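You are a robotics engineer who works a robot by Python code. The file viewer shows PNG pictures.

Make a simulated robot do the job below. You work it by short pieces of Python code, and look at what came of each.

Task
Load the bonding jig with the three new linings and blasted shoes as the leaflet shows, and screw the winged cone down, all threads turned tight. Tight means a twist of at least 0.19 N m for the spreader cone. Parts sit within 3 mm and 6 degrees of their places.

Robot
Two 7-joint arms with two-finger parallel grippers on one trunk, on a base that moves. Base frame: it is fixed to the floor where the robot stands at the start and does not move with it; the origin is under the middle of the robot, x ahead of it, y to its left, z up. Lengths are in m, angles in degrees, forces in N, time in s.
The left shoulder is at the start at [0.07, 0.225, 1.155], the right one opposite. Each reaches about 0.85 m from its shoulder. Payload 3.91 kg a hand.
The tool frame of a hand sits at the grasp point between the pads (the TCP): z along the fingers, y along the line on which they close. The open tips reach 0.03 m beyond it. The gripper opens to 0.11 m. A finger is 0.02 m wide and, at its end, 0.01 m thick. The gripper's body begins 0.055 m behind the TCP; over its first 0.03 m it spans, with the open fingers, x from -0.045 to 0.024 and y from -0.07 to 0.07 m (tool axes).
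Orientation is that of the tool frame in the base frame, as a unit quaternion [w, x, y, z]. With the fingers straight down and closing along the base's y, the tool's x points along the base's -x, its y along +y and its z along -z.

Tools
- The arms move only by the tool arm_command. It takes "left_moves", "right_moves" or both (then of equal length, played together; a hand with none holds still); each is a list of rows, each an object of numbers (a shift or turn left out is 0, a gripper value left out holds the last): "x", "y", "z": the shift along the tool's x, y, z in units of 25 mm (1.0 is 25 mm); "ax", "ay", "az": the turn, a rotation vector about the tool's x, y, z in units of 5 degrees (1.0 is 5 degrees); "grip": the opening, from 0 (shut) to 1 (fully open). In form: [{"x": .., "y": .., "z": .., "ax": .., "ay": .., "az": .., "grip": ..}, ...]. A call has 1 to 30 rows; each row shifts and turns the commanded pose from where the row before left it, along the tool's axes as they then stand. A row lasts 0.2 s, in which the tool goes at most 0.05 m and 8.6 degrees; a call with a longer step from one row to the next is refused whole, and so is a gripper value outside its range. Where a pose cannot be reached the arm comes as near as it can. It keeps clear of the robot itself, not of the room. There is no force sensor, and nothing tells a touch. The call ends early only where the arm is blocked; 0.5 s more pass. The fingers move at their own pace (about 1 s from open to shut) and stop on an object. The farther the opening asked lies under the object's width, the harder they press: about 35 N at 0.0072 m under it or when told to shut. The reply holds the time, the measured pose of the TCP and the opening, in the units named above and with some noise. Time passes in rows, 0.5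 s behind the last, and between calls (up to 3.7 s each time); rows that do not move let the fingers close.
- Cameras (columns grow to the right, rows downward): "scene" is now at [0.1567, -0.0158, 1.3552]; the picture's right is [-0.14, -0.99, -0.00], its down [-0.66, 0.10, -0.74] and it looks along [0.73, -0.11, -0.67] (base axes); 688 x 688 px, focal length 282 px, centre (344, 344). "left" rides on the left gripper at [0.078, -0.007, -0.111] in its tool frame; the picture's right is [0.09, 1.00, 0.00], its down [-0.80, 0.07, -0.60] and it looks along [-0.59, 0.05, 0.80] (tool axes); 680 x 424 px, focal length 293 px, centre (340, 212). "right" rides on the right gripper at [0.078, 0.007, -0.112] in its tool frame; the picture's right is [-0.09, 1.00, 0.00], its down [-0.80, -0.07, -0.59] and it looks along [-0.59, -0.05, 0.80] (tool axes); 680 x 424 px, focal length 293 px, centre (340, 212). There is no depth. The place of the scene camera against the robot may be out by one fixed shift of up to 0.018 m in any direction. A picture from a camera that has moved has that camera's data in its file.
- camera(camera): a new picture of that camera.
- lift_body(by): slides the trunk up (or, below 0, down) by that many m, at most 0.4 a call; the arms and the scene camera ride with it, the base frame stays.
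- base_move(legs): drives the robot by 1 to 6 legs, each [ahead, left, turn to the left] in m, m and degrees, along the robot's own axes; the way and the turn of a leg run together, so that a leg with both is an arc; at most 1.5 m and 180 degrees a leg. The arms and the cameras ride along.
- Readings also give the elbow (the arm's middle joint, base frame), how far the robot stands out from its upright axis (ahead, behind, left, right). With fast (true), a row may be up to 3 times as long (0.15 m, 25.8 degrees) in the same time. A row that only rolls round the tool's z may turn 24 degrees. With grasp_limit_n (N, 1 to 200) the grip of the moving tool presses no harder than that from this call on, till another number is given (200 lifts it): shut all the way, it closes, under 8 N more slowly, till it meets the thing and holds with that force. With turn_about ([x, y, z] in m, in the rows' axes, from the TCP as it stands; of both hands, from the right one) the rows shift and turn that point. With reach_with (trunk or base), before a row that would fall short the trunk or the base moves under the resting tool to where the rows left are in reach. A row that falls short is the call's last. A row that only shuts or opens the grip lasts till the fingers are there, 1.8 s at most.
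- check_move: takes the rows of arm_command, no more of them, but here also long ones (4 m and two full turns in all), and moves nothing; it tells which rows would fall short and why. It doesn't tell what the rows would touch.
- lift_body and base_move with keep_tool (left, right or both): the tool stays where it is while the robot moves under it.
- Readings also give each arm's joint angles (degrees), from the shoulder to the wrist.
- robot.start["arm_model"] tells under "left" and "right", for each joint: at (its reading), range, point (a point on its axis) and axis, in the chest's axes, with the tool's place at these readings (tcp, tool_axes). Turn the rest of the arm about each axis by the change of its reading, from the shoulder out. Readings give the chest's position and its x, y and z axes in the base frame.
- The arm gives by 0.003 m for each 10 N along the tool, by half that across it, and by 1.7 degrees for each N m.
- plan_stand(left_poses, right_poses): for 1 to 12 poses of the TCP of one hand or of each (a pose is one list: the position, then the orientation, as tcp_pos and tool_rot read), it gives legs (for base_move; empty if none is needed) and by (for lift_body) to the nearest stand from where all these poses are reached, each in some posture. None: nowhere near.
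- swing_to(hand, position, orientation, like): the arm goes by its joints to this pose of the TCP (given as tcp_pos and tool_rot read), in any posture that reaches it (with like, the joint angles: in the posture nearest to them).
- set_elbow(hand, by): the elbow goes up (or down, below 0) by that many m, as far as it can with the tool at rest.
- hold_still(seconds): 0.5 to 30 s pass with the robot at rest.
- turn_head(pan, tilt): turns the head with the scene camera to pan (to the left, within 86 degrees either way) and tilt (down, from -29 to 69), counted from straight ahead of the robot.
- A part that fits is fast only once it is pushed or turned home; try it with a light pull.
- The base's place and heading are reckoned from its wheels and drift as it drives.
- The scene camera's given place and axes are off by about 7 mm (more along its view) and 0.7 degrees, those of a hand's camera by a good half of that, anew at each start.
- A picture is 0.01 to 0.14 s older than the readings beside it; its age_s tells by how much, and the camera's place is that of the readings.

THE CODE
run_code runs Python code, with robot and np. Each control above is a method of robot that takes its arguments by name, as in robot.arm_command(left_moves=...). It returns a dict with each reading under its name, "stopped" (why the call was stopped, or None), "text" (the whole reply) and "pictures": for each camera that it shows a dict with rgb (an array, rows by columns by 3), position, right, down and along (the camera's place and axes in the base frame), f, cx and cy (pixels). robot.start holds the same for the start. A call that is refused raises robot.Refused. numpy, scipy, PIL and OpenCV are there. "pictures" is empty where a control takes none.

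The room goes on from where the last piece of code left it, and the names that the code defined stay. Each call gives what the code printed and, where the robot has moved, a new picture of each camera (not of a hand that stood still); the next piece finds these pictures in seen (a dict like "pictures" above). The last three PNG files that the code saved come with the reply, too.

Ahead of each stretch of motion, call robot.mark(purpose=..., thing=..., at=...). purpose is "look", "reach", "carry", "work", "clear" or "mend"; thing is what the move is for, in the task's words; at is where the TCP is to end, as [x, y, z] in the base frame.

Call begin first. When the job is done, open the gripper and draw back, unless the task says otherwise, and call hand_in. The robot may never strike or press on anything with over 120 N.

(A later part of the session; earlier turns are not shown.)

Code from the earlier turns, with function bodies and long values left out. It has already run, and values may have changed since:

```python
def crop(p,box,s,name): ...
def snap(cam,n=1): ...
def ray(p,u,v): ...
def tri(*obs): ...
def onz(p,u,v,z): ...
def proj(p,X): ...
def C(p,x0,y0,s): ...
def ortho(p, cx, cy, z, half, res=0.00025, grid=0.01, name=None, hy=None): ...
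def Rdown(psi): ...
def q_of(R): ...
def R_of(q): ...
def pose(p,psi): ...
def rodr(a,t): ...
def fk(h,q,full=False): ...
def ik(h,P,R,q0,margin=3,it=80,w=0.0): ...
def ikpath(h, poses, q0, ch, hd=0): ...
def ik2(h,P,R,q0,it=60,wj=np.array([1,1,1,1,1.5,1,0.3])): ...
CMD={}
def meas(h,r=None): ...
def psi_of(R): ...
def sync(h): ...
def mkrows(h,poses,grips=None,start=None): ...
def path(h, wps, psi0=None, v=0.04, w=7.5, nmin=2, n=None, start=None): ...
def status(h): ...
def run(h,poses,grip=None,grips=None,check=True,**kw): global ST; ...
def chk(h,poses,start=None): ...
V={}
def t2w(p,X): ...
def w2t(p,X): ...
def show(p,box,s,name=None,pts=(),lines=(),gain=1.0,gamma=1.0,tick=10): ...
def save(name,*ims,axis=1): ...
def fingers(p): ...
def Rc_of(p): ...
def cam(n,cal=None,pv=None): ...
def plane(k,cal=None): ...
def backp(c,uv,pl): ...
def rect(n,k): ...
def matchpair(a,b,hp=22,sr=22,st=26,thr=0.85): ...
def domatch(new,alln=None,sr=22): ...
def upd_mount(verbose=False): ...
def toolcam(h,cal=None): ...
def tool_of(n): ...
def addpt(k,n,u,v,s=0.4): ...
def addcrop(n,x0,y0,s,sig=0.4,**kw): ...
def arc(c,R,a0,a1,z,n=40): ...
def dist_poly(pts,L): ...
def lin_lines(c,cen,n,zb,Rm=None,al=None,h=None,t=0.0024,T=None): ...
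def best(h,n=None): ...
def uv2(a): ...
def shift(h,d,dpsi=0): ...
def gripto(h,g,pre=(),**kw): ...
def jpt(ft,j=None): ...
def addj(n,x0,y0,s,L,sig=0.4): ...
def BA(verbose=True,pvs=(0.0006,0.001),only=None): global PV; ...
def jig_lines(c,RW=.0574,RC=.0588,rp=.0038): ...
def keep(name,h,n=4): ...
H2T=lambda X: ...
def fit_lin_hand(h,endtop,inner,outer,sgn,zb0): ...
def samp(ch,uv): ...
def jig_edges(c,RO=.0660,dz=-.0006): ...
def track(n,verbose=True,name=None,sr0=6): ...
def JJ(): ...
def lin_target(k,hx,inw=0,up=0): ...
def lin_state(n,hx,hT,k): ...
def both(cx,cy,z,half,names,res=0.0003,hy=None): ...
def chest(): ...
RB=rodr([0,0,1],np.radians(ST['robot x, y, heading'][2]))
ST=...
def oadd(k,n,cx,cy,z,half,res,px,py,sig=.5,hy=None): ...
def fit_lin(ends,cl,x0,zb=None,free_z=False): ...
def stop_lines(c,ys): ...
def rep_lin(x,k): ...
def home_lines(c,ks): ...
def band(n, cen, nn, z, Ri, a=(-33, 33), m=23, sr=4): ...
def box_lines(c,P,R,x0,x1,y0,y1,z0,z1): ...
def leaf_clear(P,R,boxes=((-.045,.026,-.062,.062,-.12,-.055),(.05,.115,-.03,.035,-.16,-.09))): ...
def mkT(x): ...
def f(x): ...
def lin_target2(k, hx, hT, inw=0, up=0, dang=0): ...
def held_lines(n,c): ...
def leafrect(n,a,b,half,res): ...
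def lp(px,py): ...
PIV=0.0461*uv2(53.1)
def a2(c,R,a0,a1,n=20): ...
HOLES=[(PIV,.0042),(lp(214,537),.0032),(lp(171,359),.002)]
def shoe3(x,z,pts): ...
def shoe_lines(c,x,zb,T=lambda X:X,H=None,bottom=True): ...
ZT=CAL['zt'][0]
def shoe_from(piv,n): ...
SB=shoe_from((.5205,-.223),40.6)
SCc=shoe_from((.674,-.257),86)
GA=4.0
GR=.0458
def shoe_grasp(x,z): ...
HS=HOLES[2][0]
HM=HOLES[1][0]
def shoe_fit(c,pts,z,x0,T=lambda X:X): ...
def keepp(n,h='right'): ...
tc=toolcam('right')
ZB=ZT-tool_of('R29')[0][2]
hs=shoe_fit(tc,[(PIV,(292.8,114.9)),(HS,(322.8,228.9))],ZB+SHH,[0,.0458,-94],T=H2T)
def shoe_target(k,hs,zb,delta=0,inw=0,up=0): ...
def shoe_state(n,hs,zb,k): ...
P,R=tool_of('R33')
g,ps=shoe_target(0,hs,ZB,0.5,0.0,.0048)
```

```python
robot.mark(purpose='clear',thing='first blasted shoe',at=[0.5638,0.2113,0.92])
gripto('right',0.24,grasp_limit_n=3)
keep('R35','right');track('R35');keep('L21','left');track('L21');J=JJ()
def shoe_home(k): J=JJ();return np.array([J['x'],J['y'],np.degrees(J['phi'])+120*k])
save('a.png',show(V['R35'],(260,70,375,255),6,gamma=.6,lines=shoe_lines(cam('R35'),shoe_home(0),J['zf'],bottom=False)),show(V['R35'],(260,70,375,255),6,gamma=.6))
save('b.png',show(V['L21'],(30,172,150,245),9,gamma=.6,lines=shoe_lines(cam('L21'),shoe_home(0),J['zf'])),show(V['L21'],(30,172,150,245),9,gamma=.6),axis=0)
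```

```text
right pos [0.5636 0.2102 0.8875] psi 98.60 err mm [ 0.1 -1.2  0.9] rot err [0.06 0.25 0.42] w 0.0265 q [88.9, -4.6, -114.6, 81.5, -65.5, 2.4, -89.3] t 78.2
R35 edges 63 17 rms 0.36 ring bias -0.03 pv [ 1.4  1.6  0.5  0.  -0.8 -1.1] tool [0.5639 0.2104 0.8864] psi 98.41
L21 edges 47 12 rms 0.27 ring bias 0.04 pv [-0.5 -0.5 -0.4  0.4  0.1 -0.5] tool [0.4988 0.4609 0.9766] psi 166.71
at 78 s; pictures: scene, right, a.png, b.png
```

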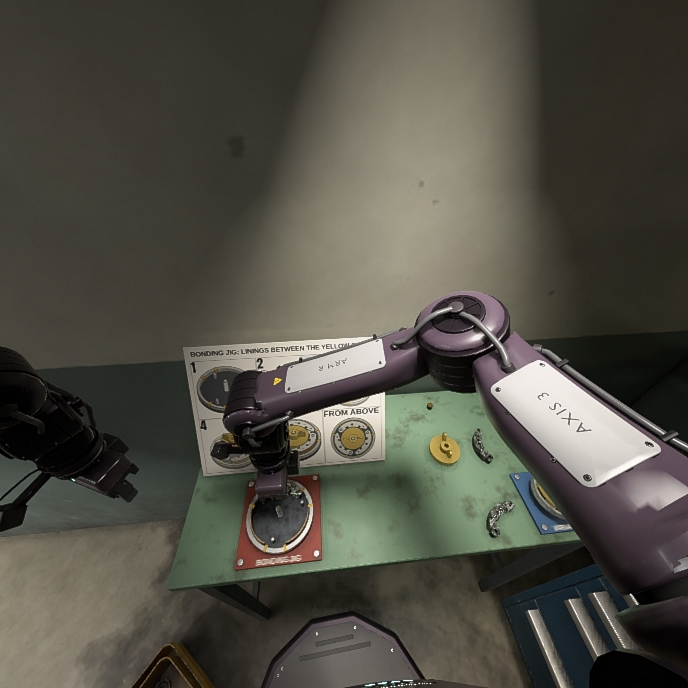

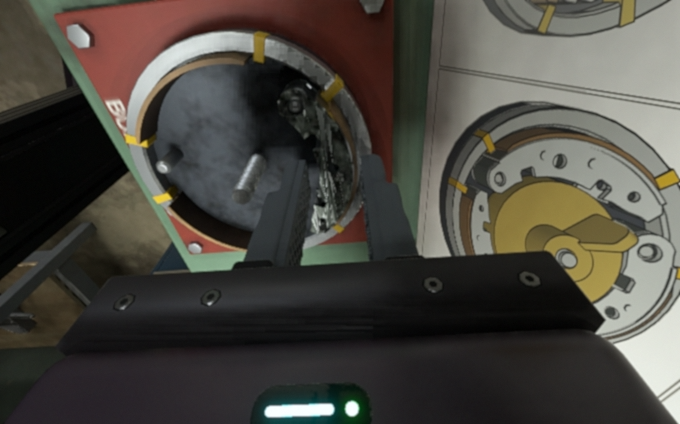

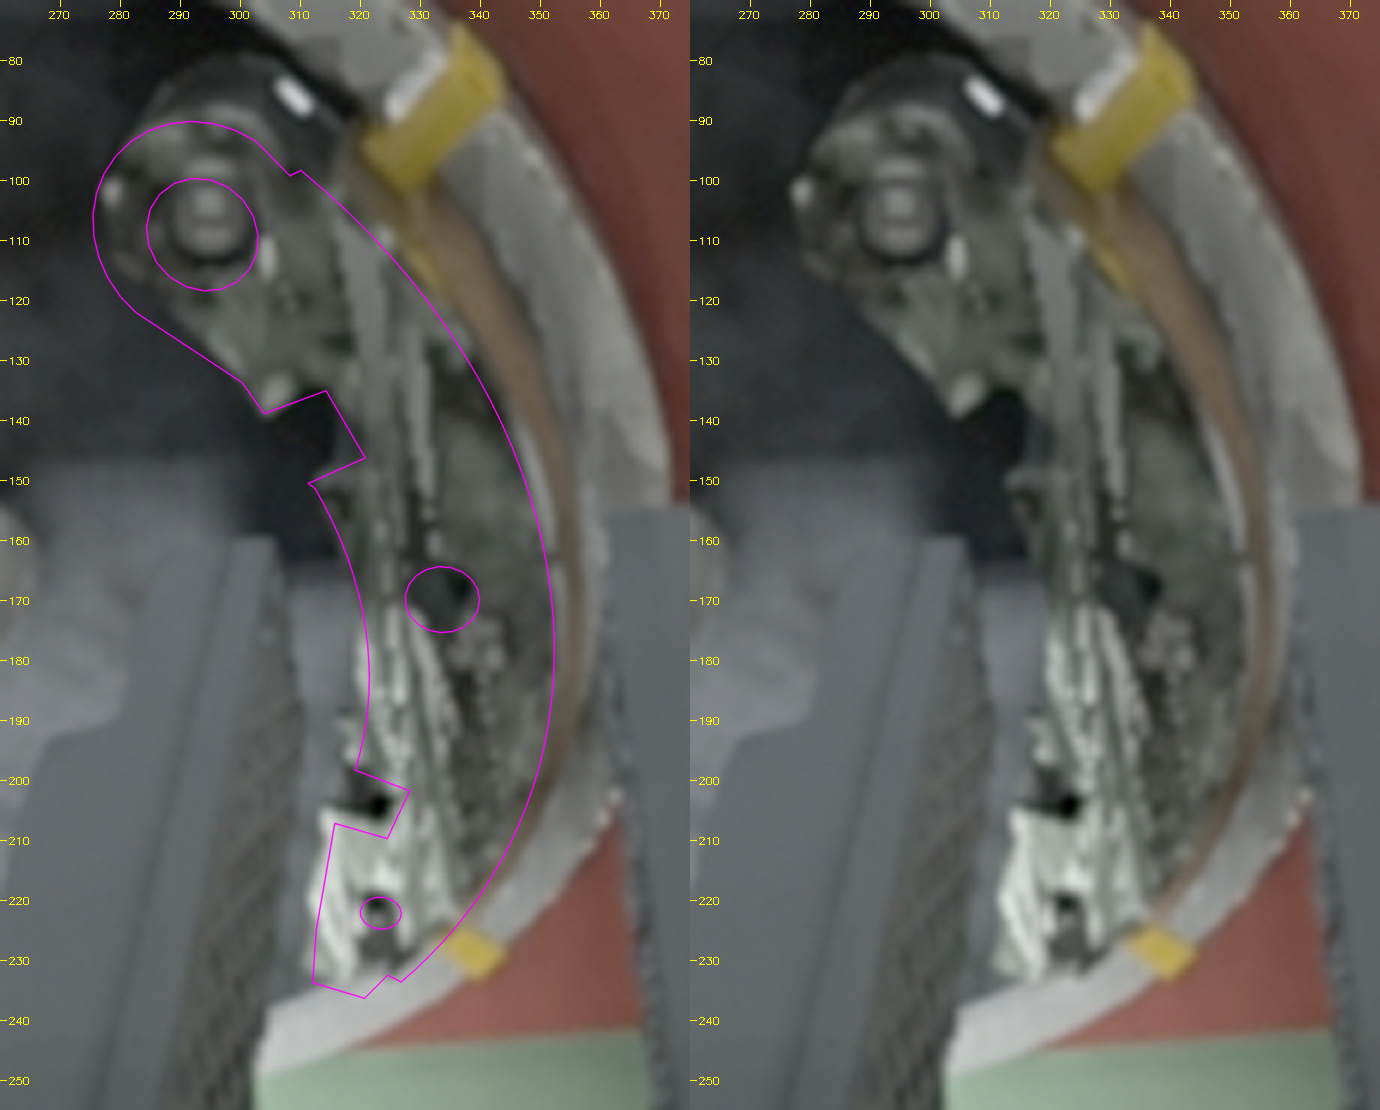

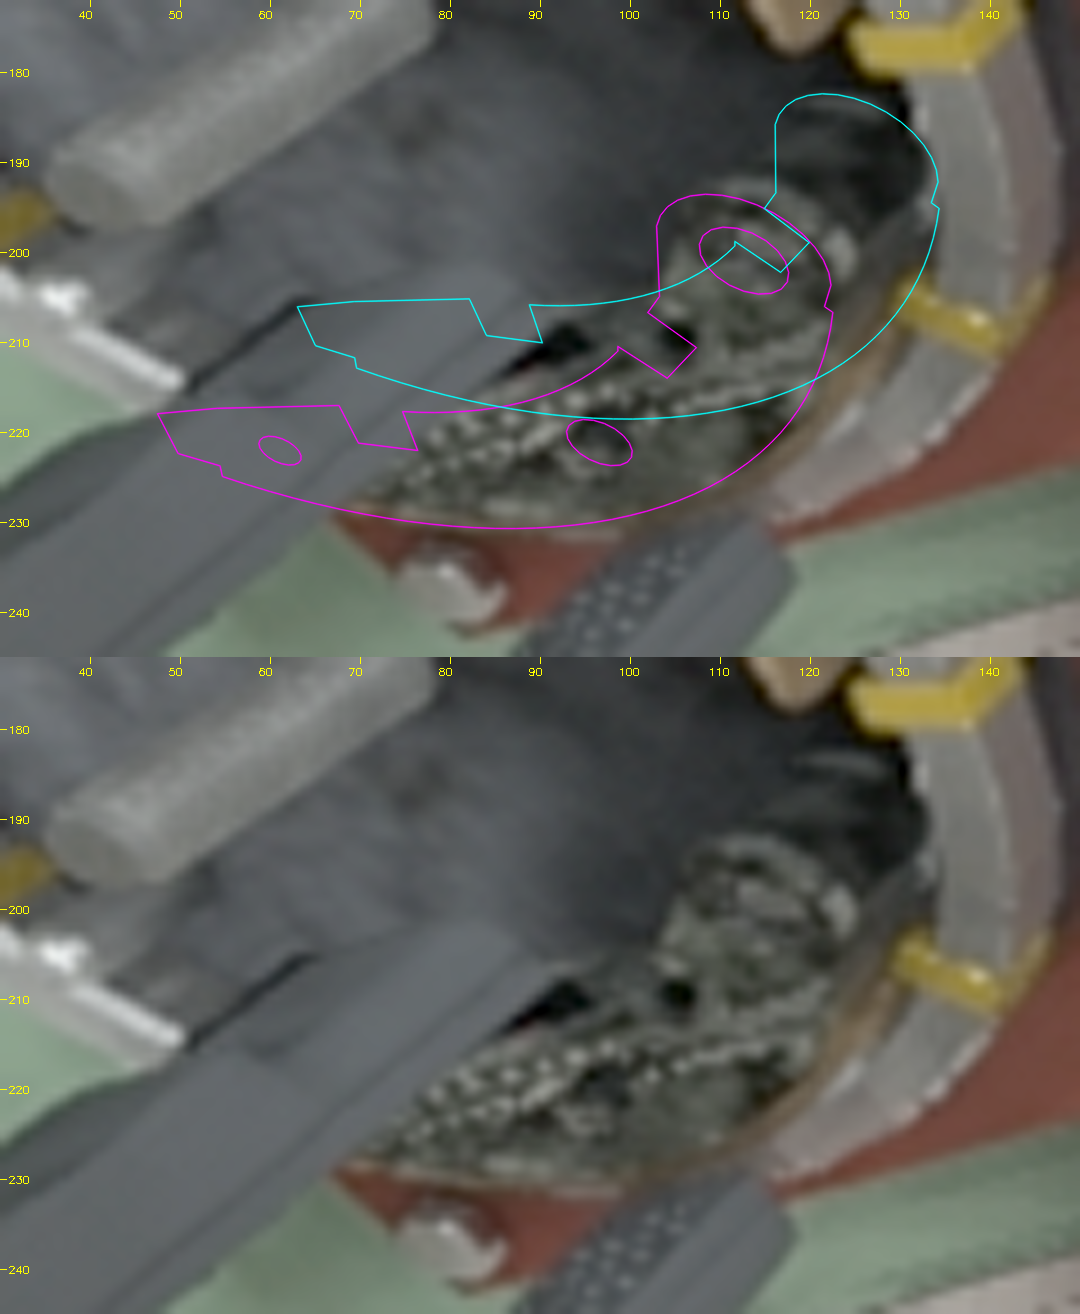

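```python
SHH=0.0192
SB=shoe_fit(cam('R2'),[(PIV,(68.3,184.4)),(HS,(101.5,138.7)),(HM,(68.5,152.5))],ZT+SHH,SB)
SCc=shoe_fit(cam('R20'),[(PIV,(581.6,198.2)),(HS,(645,112.3)),(HM,(594,157))],ZT+SHH,SCc)
CMD['right']=tool_of('R35');P=CMD['right'][0]
g=shoe_grasp(SB,.8622);ps=SB[2]+GA+90;print(g,ps)
pp=path('right',[(P+[0,0,.03],98.5),([.555,.05,.935],108),(g+[0,0,.045],ps)],v=0.042)
chk('right',pp+path('right',[(g,ps)],start=pp[-1]))
```

```text
shoe [ 0.522  -0.2682 39.4628] [ 0.1 -0.5 -0.5  0.4  0.4 -0. ]
shoe [ 0.7084 -0.2891 85.9452] [-0.1 -0.1 -0.1 -0.   0.2  0. ]
[ 0.5553 -0.2367  0.8622] 133.4627890784473
17 rows: right hand would fall short: row 14 (row 14: joint 7 at its end (1 is at the shoulder); short by 0.014 m and 2.0 degrees; another posture of the arm reaches the last pose; with reach_with the robot looks for a place from which the rows are in reach)
at 78 s; pictures: scene
```

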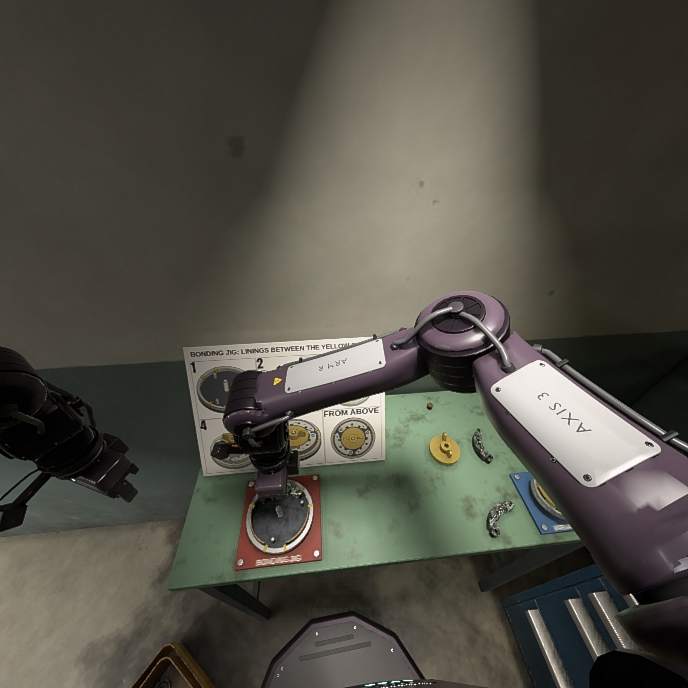

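```python
for ga in(2,0,-2,-5):
    g=np.r_[SB[:2]+GR*uv2(SB[2]+ga),.8622];ps=SB[2]+ga+90
    pp=path('right',[(P+[0,0,.03],98.5),([.555,.05,.935],105),(g+[0,0,.045],ps)],v=0.042)
    print(ga,ps,end=' ');chk('right',pp+path('right',[(g,ps)],start=pp[-1]))
CH=np.array(ST['chest position'])
for z in(.907,.862):
    for j1 in(70,85,100):
        q,e=ik('right',RB.T@(np.r_[g[:2],z]-CH),RB.T@Rdown(100),[j1,80,-110,120,-65,-10,-140],margin=0);print(z,q.round(0),'psi max',100+172+q[6])
```

```text
2 131.4627890784473 17 rows: right hand would fall short: row 14 (row 14: joint 7 at its end (1 is at the shoulder); short by 0.009 m and 1.0 degrees; another posture of the arm reaches the last pose; with reach_with the robot looks for a place from which the rows are in reach)
0 129.4627890784473 17 rows: right hand would fall short: row 14 (row 14: joint 7 at its end (1 is at the shoulder); short by 0.006 m and 1.0 degrees; another posture of the arm reaches the last pose; with reach_with the robot looks for a place from which the rows are in reach)
-2 127.46278907844729 17 rows: every row is in reach
-5 124.46278907844729 17 rows: every row is in reach
0.907 [  79.   88. -104.  122.  -69.  -13. -146.] psi max 125.89967972125004
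0.907 [  86.   88. -111.  122.  -69.  -13. -146.] psi max 125.95963365708087
0.907 [  93.   88. -118.  122.  -68.  -13. -146.] psi max 126.04035853226083
0.862 [  74.   84. -107.  117.  -60.  -16. -149.] psi max 123.13661811193711
0.862 [  80.   84. -115.  117.  -60.  -16. -149.] psi max 123.4419189933034
0.862 [  88.   84. -122.  117.  -59.  -15. -148.] psi max 123.82334011048027
at 78 s; pictures: scene
```

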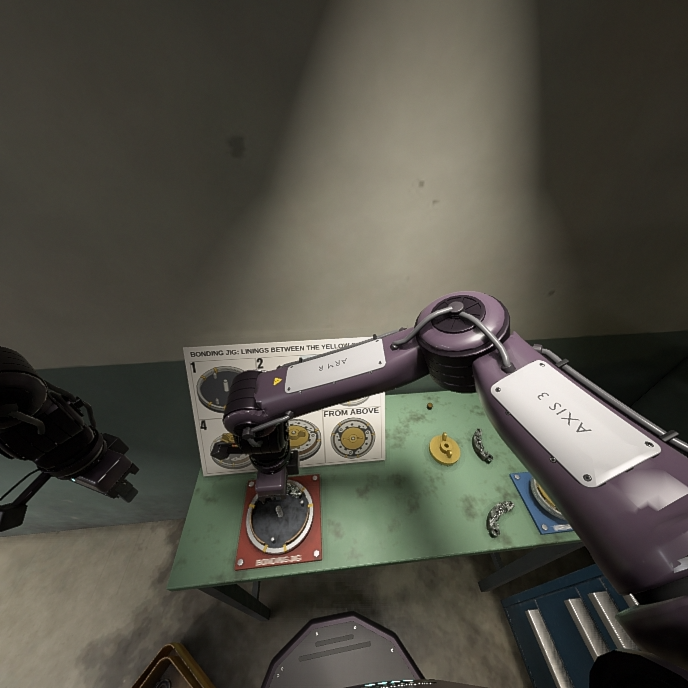

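```python
import inspect
for n in ['R20','R21','R22','R1','R35']:
    print(n,tool_of(n)[0],psi_of(tool_of(n)[1]))
save('a.png',show(V['R21'],(0,0,680,424),1.5,tick=50),show(V['R35'],(0,0,680,424),1.5,tick=50),axis=0)
save('b.png',show(V['R20'],(0,0,680,424),1.5,tick=50),show(V['R22'],(0,0,680,424),1.5,tick=50),axis=0)
p=robot.camera(camera='scene')['pictures']['scene']
show(p,(0,0,688,688),1.5,'c.png',tick=50)
```

```text
R20 [ 0.6842 -0.064   0.9205] 16.52022781157947
R21 [ 0.6814 -0.0626  0.8598] 16.41830620238074
R22 [ 0.6818 -0.0628  0.8594] 16.568989477855556
R1 [ 0.5934 -0.1077  1.2451] -167.723048571219
R35 [0.5639 0.2104 0.8864] 98.41360366668619
at 78 s; pictures: a.png, b.png, c.png
```

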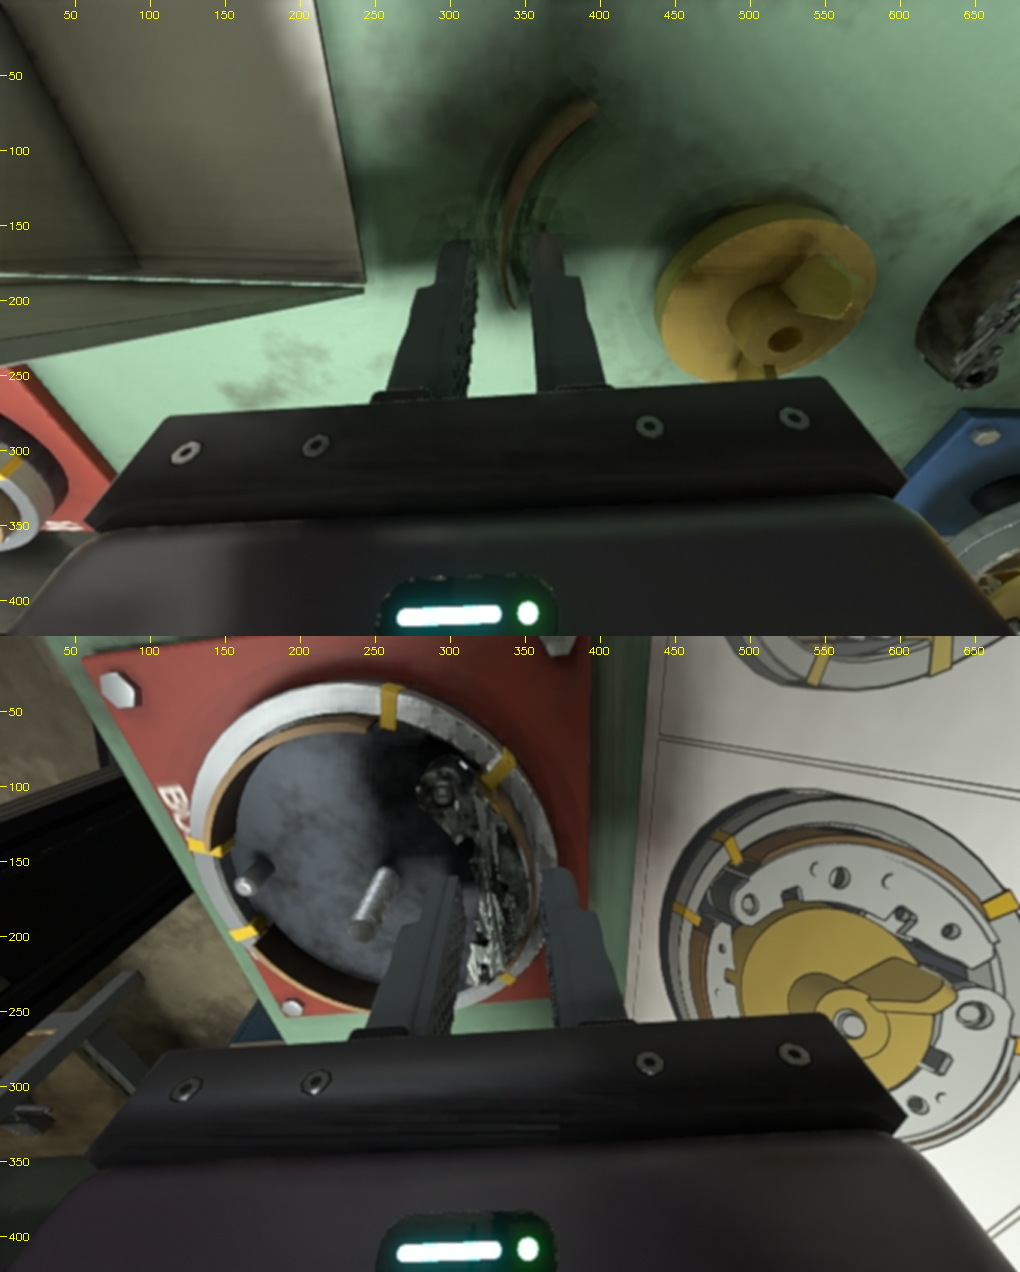

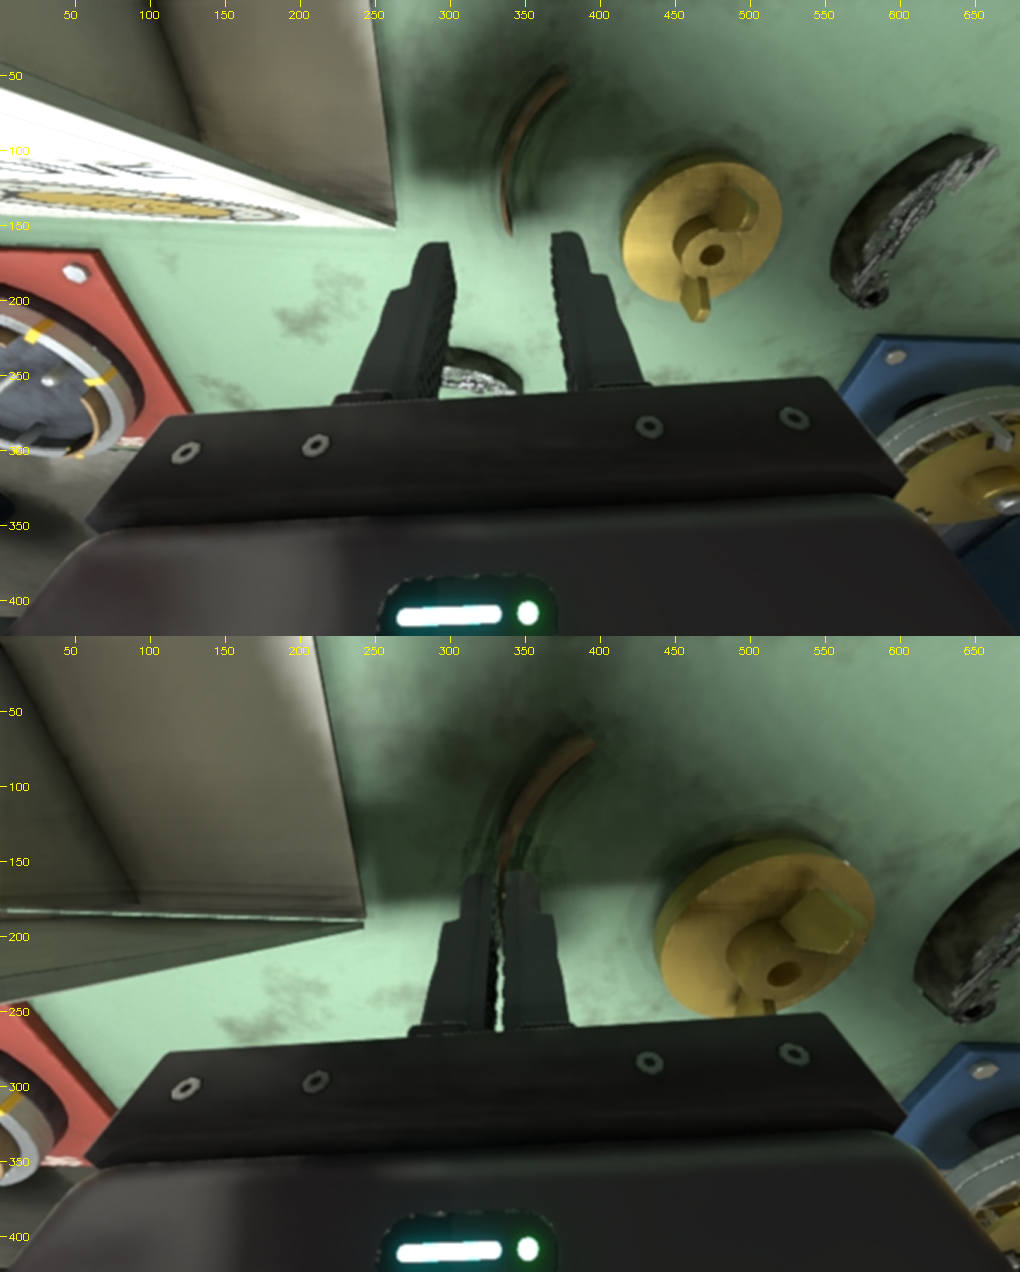

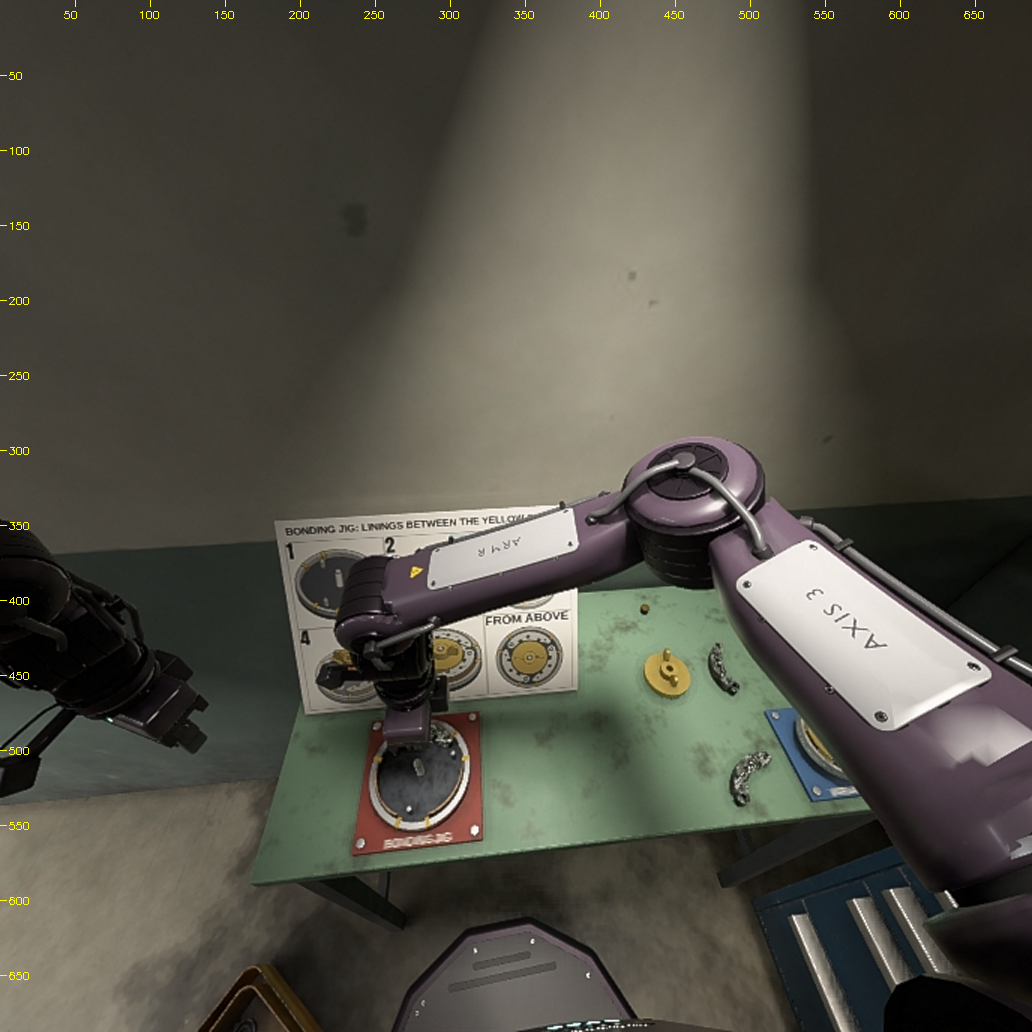

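```python
print(HOLES,hs,ZB)
J=JJ();th0=np.degrees(J['phi'])
def gpos(x,ga,z): return np.r_[x[:2]+GR*uv2(x[2]+ga),z]
for gaB in (-2,-3,-4):
    gB=gpos(SB,gaB,.8624);pB=SB[2]+gaB+90
    hR=shoe_home(2);gR=gpos(hR,gaB,.8865);pR=hR[2]+gaB+90-360
    gC=gpos(SCc,4,.8624);pC=SCc[2]+4+90-360
    hL=shoe_home(1);gL=gpos(hL,4,.8865);pL=hL[2]+4+90-360
    up=np.array([0,0,.05])
    P0=CMD['right'][0]
    W=[(P0+up,98.4),(gB+up,pB),(gB,pB),(gB+up*1.4,pB),((gB+gR)/2+up*1.2,(pB+pR)/2),(gR+up,pR),(gR,pR),(gR+up,pR),((gR+gC)/2+up,(pR+pC)/2),(gC+up,pC),(gC,pC),(gC+up*1.4,pC),(gL+up,pL),(gL,pL),(gL,pL-2.5)]
    print(gaB,pB,pR,pC,pL)
    chk('right',[(p,Rdown(a)) for p,a in W])
```

```text
[(array([0.0277, 0.0369]), 0.0042), (array([0.0449, 0.0057]), 0.0032), (array([ 0.038 , -0.0287]), 0.002)] [  0.0004   0.0457 -94.2829] -0.04375740688014451
-2 127.46278907844729 -27.60458219034672 -180.05482742679135 -141.60458219034666
15 rows: every row is in reach
-3 126.46278907844729 -28.60458219034672 -180.05482742679135 -141.60458219034666
15 rows: every row is in reach
-4 125.46278907844729 -29.60458219034672 -180.05482742679135 -141.60458219034666
15 rows: every row is in reach
at 78 s; pictures: scene
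```

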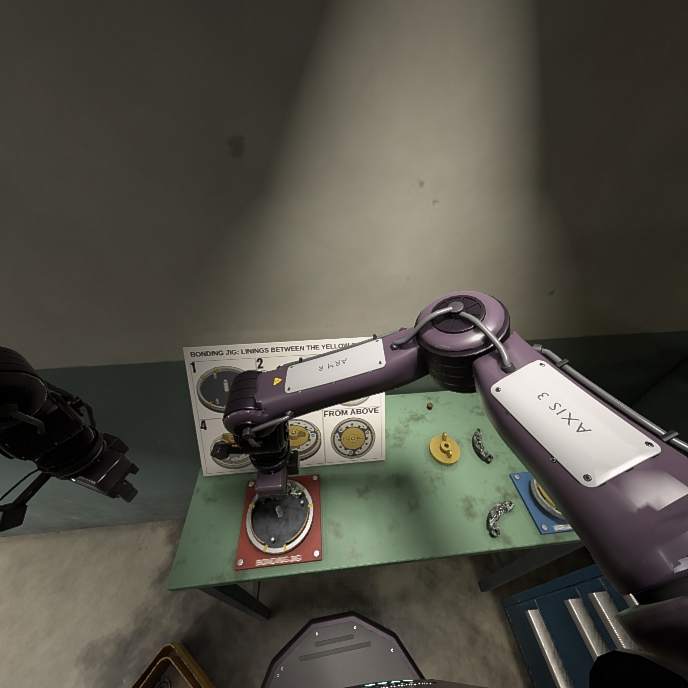

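```python
GAB=-3
gB=gpos(SB,GAB,.8624);pB=SB[2]+GAB+90
P0=CMD['right'][0]
robot.mark(purpose='reach',thing='second blasted shoe',at=gB.tolist())
ps=path('right',[(P0+[0,0,.03],98.4),(P0+[-.005,-.06,.052],101),(gB+[0,.06,.062],pB-3),(gB+[0,0,.045],pB)],v=.042)
print(len(ps),min(min(leaf_clear(*p)) for p in ps))
chk('right',ps)
g=[None]*len(ps);g[3]=0.42
run('right',ps,grips=g,grasp_limit_n=35)
c=keepp('R36')
save('a.png',show(V['R36'],(220,20,460,260),4,lines=shoe_lines(c,SB,ZT,bottom=False),gamma=.7))
```

```text
13 62.8
13 rows: every row is in reach
right pos [ 0.5583 -0.2417  0.9042] psi 126.36 err mm [-0.6 -0.7 -3.2] rot err [ 0.1  -0.31 -0.11] w 0.0466 q [102.1, 88.7, -127.2, 123.9, -68.1, -13.6, -171.6] t 82.0
R36 [ 0.5583 -0.2418  0.9041] psi 126.32
at 82 s; pictures: scene, right, a.png
```

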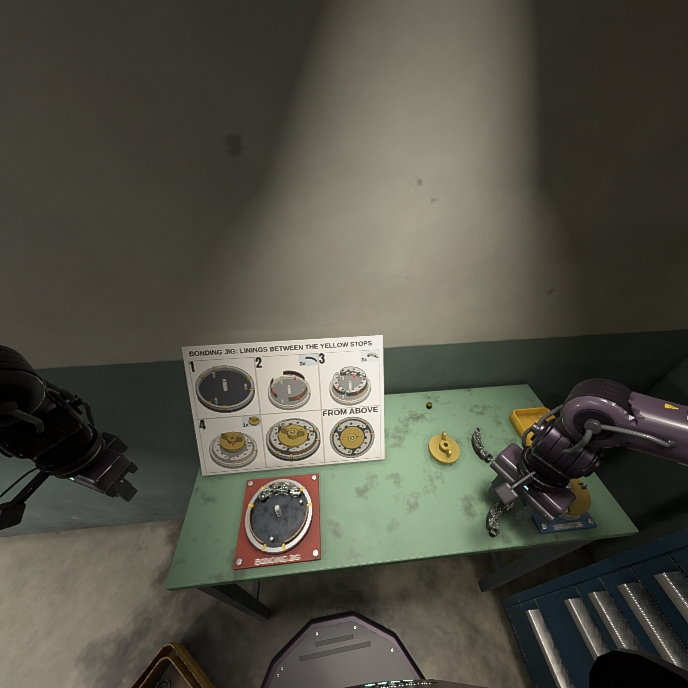

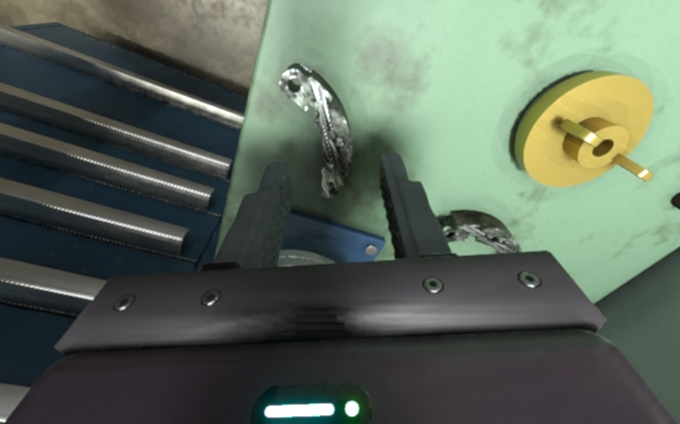

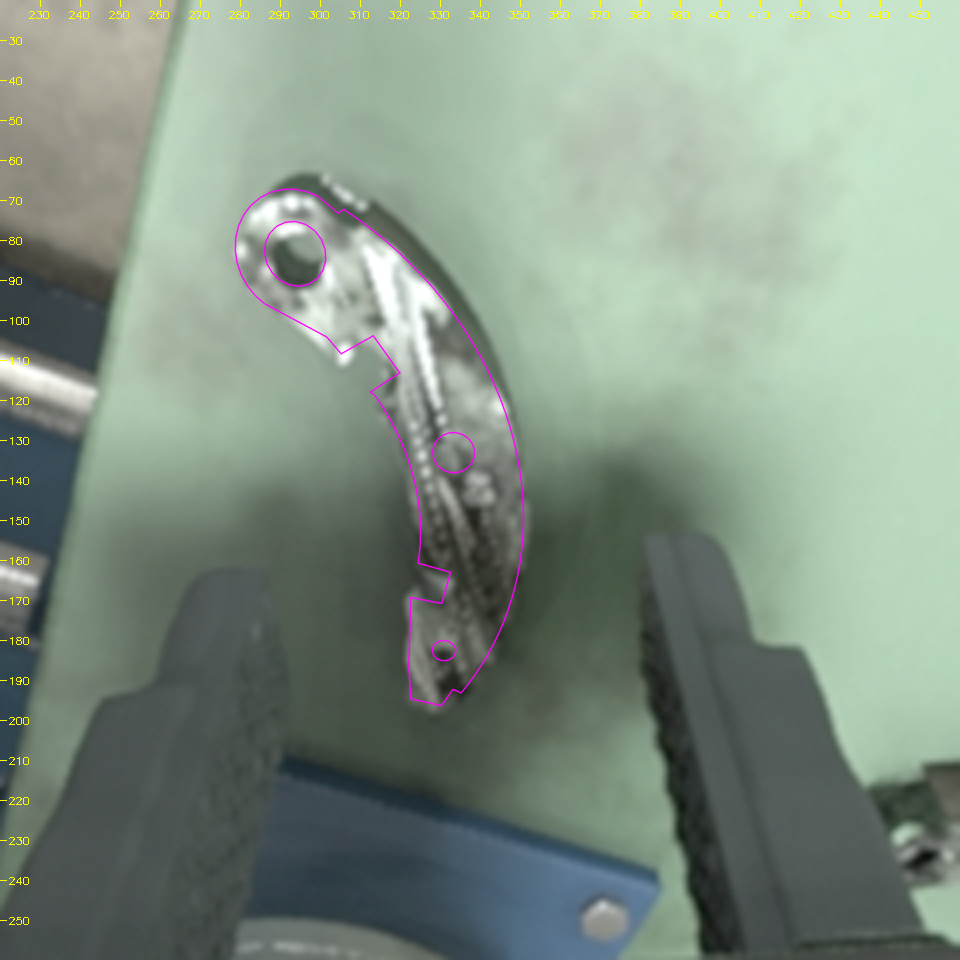

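```python
save('a.png',show(V['R36'],(270,55,330,115),9,gamma=.8,tick=5),show(V['R36'],(300,150,360,210),9,gamma=.6,tick=5))
SB2=shoe_fit(c,[(PIV,(294.0,84.0)),(HS,(331,182.8))],ZT+SHH,SB)
print(SB,SB2)
```

```text
shoe [ 0.5222 -0.2683 39.4152] [-0.  -0.1  0.   0.1]
[ 0.522  -0.2682 39.4628] [ 0.5222 -0.2683 39.4152]
at 82 s; pictures: a.png
```

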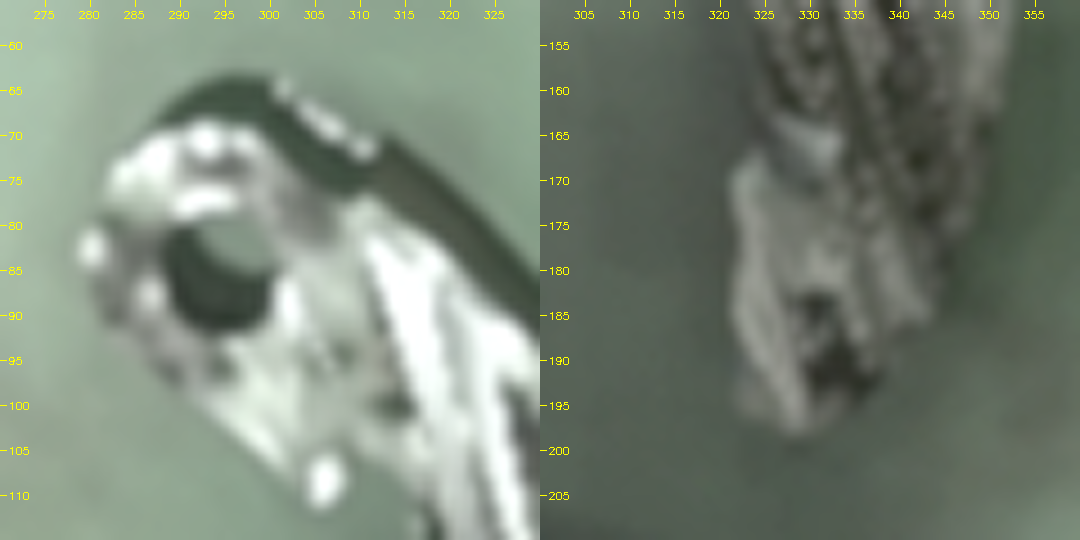

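```python
SB=shoe_fit(c,[(PIV,(294.3,85.2)),(HS,(330.8,183.3))],ZT+SHH,SB)
gB=gpos(SB,GAB,.8624);pB=SB[2]+GAB+90
CMD['right']=tool_of('R36')
ps=path('right',[(gB,pB)],v=.016)
chk('right',ps)
run('right',ps,grip=0.27)
c=keepp('R37')
print(gB,pB)
save('a.png',show(V['R37'],(220,40,460,280),4,lines=shoe_lines(c,SB,ZT,bottom=False),gamma=.7))
```

```text
shoe [ 0.5224 -0.2687 39.2456] [-0.1 -0.2  0.1  0.4]
4 rows: every row is in reach
right pos [ 0.5609 -0.2403  0.8632] psi 126.25 err mm [1.6 1.3 0.8] rot err [-0.05  0.15  0.01] w 0.0294 q [104.0, 81.9, -139.7, 118.8, -56.8, -14.6, -172.3] t 83.2
R37 [ 0.5595 -0.24    0.8633] psi 126.44
[ 0.5593 -0.2416  0.8624] 126.24556297504338
at 83 s; pictures: scene, right, a.png
```

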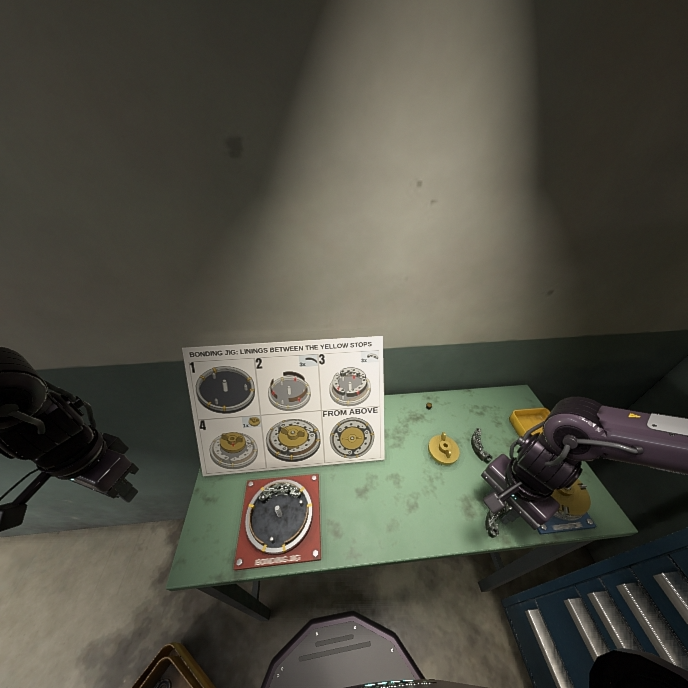

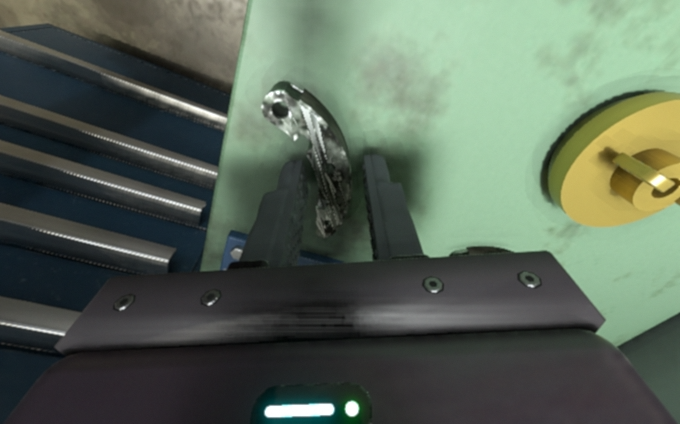

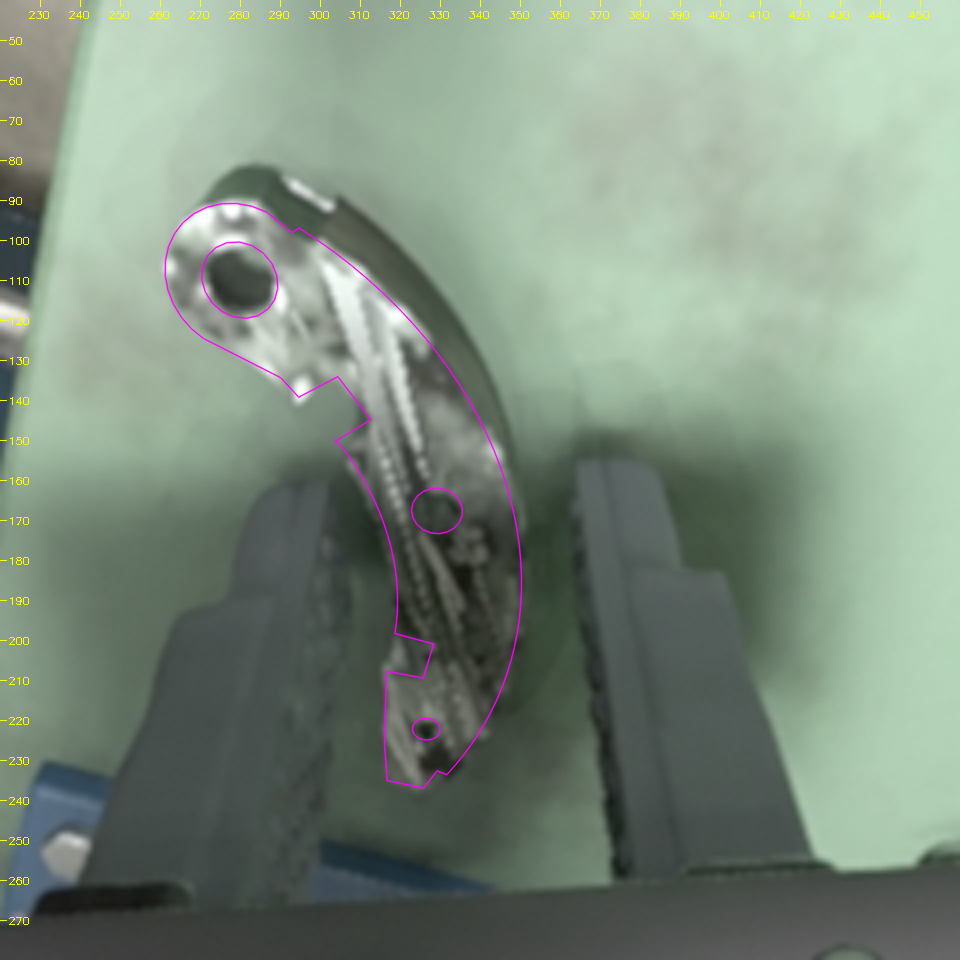

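```python
gripto('right',0.0,pre=[shift('right',[-.0004,-.0004,-.001])],grasp_limit_n=35)
c=keepp('R38')
ZB=ZT-tool_of('R38')[0][2];print(ZB)
save('a.png',show(V['R38'],(250,70,370,250),5,gamma=.7),show(V['R38'],(260,85,310,135),12,gamma=.8,tick=5))
save('b.png',show(V['R38'],(300,195,350,245),12,gamma=.5,tick=5))
```

```text
right pos [ 0.5576 -0.2412  0.8629] psi 126.25 err mm [-1.3  0.8  1.5] rot err [-0.1   0.31  0.01] w 0.018 q [103.9, 82.0, -139.7, 118.7, -56.8, -14.6, -172.5] t 84.1
R38 [ 0.5583 -0.2408  0.8621] psi 126.42
-0.04341528743601375
at 84 s; pictures: scene, right, a.png, b.png
```

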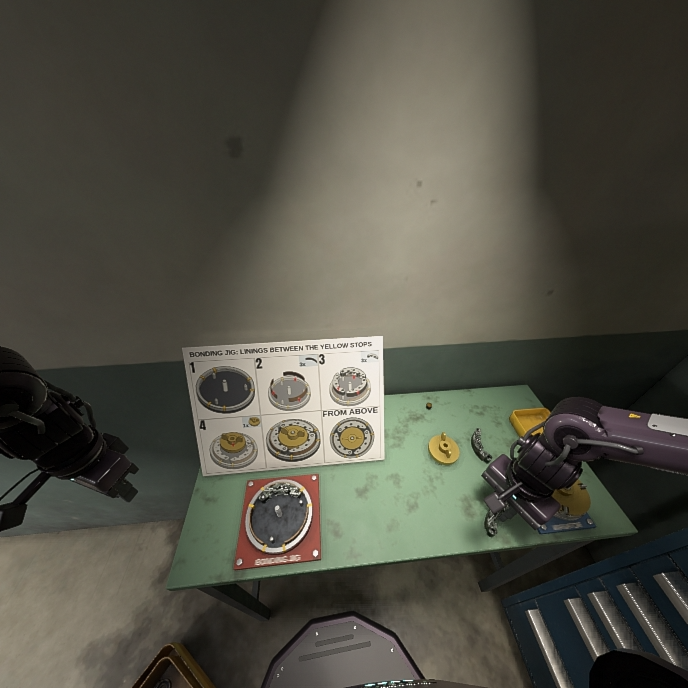

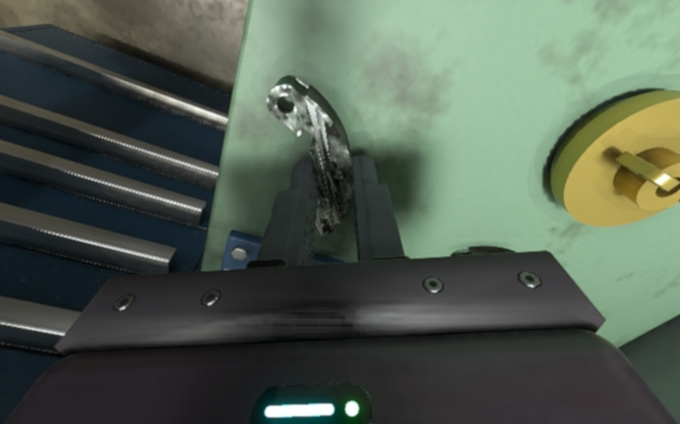

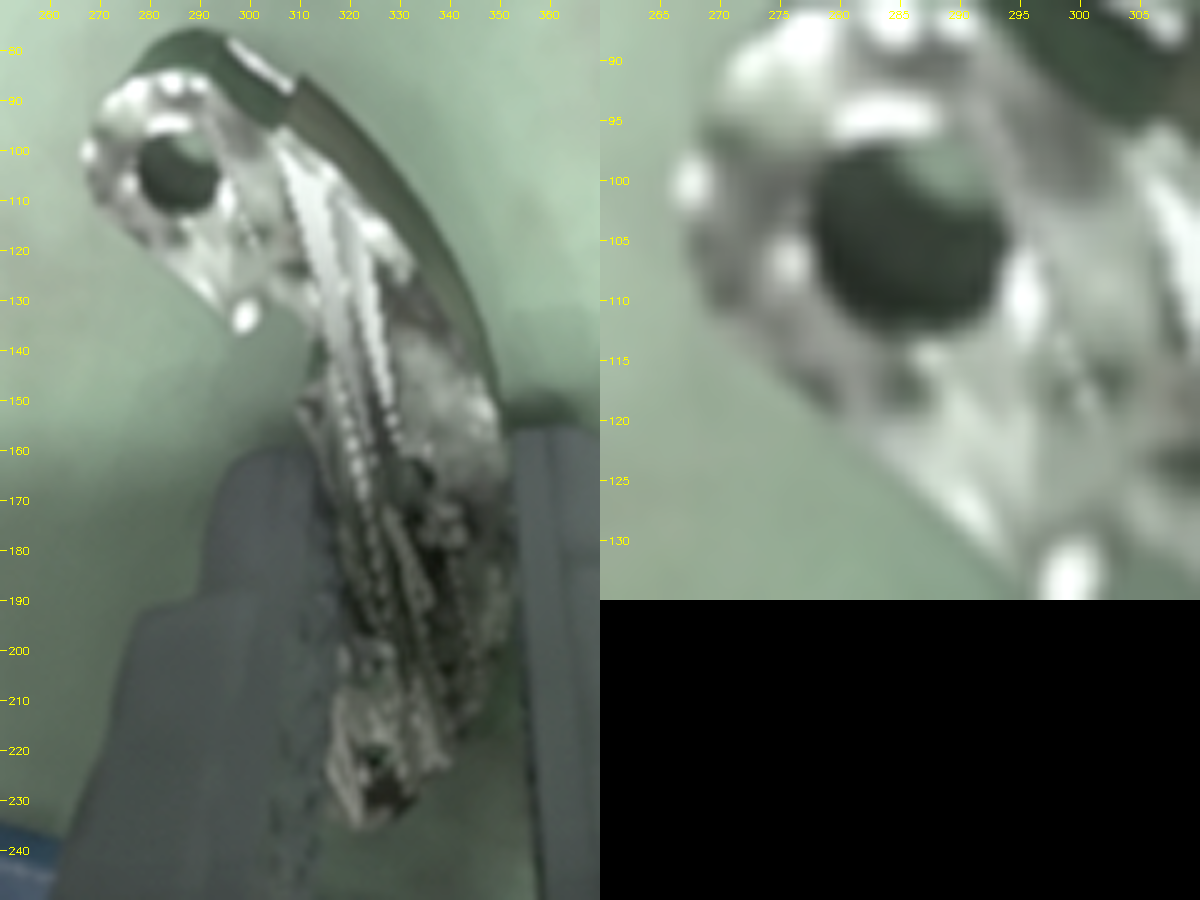

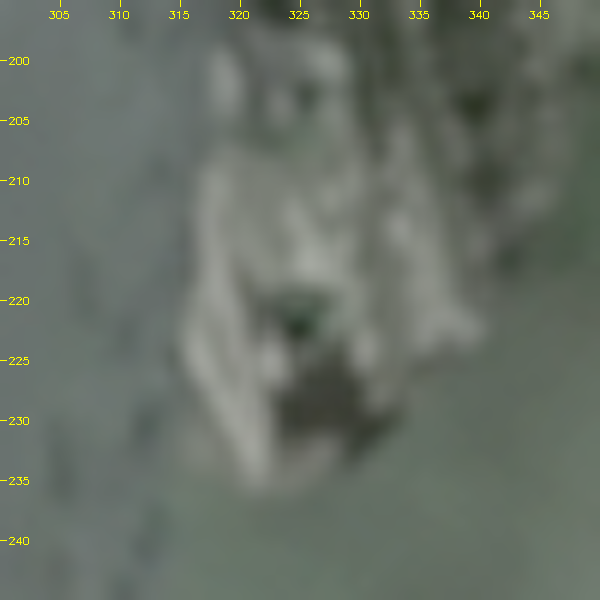

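```python
hsA=hs.copy();ZBA=-0.04376
ZB=-0.0435
hs=shoe_fit(toolcam('right'),[(PIV,(285.9,104.4)),(HS,(325,221.2))],ZB+SHH,[0,.0458,-87],T=H2T)
T,pT=shoe_target(2,hs,ZB,delta=2,inw=.0005,up=.028);pT-=360
print(T,pT)
CMD['right']=tool_of('R38')
P0=CMD['right'][0]
robot.mark(purpose='carry',thing='second blasted shoe',at=shoe_target(2,hs,ZB,up=.0048)[0].tolist())
ps=path('right',[(P0+[0,0,.025],126.3),(P0+[-.005,.04,.062],108),(T+[.01,-.06,.022],pT+16),(T,pT)],v=.042,w=7.8)
print(len(ps),min(min(leaf_clear(*p)) for p in ps))
chk('right',ps)
run('right',ps)
keep('R39','right');track('R39');shoe_state('R39',hs,ZB,2)
c=cam('R39')
save('a.png',show(V['R39'],(170,20,430,260),4,lines=shoe_lines(toolcam('right'),hs,ZB,T=H2T,bottom=False),gamma=.8))
```

```text
shoe [  0.0031   0.0457 -90.7222] [ 0.   0.1 -0.  -0.1]
[0.4964 0.1668 0.9096] -26.882337462730106
25 102.3
25 rows: every row is in reach
right pos [0.4964 0.1657 0.9098] psi -26.93 err mm [-0.  -1.1  0.2] rot err [ 0.11 -0.03 -0.05] w 0.018 q [86.9, 3.4, -107.4, 101.7, -73.2, -6.9, 47.1] t 90.3
R39 edges 59 22 rms 0.33 ring bias -0.13 pv [ 0.5 -0.   1.   0.2 -0.2 -1. ] tool [0.4969 0.1667 0.9102] psi -26.96
hole-pin mm: radial -0.19 tang 0.61 outer r [52.3 52.7 53.8] bottom over floor [28.6 28.6 28.7 28.7] yaw -2.1
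at 90 s; pictures: scene, right, a.png
```

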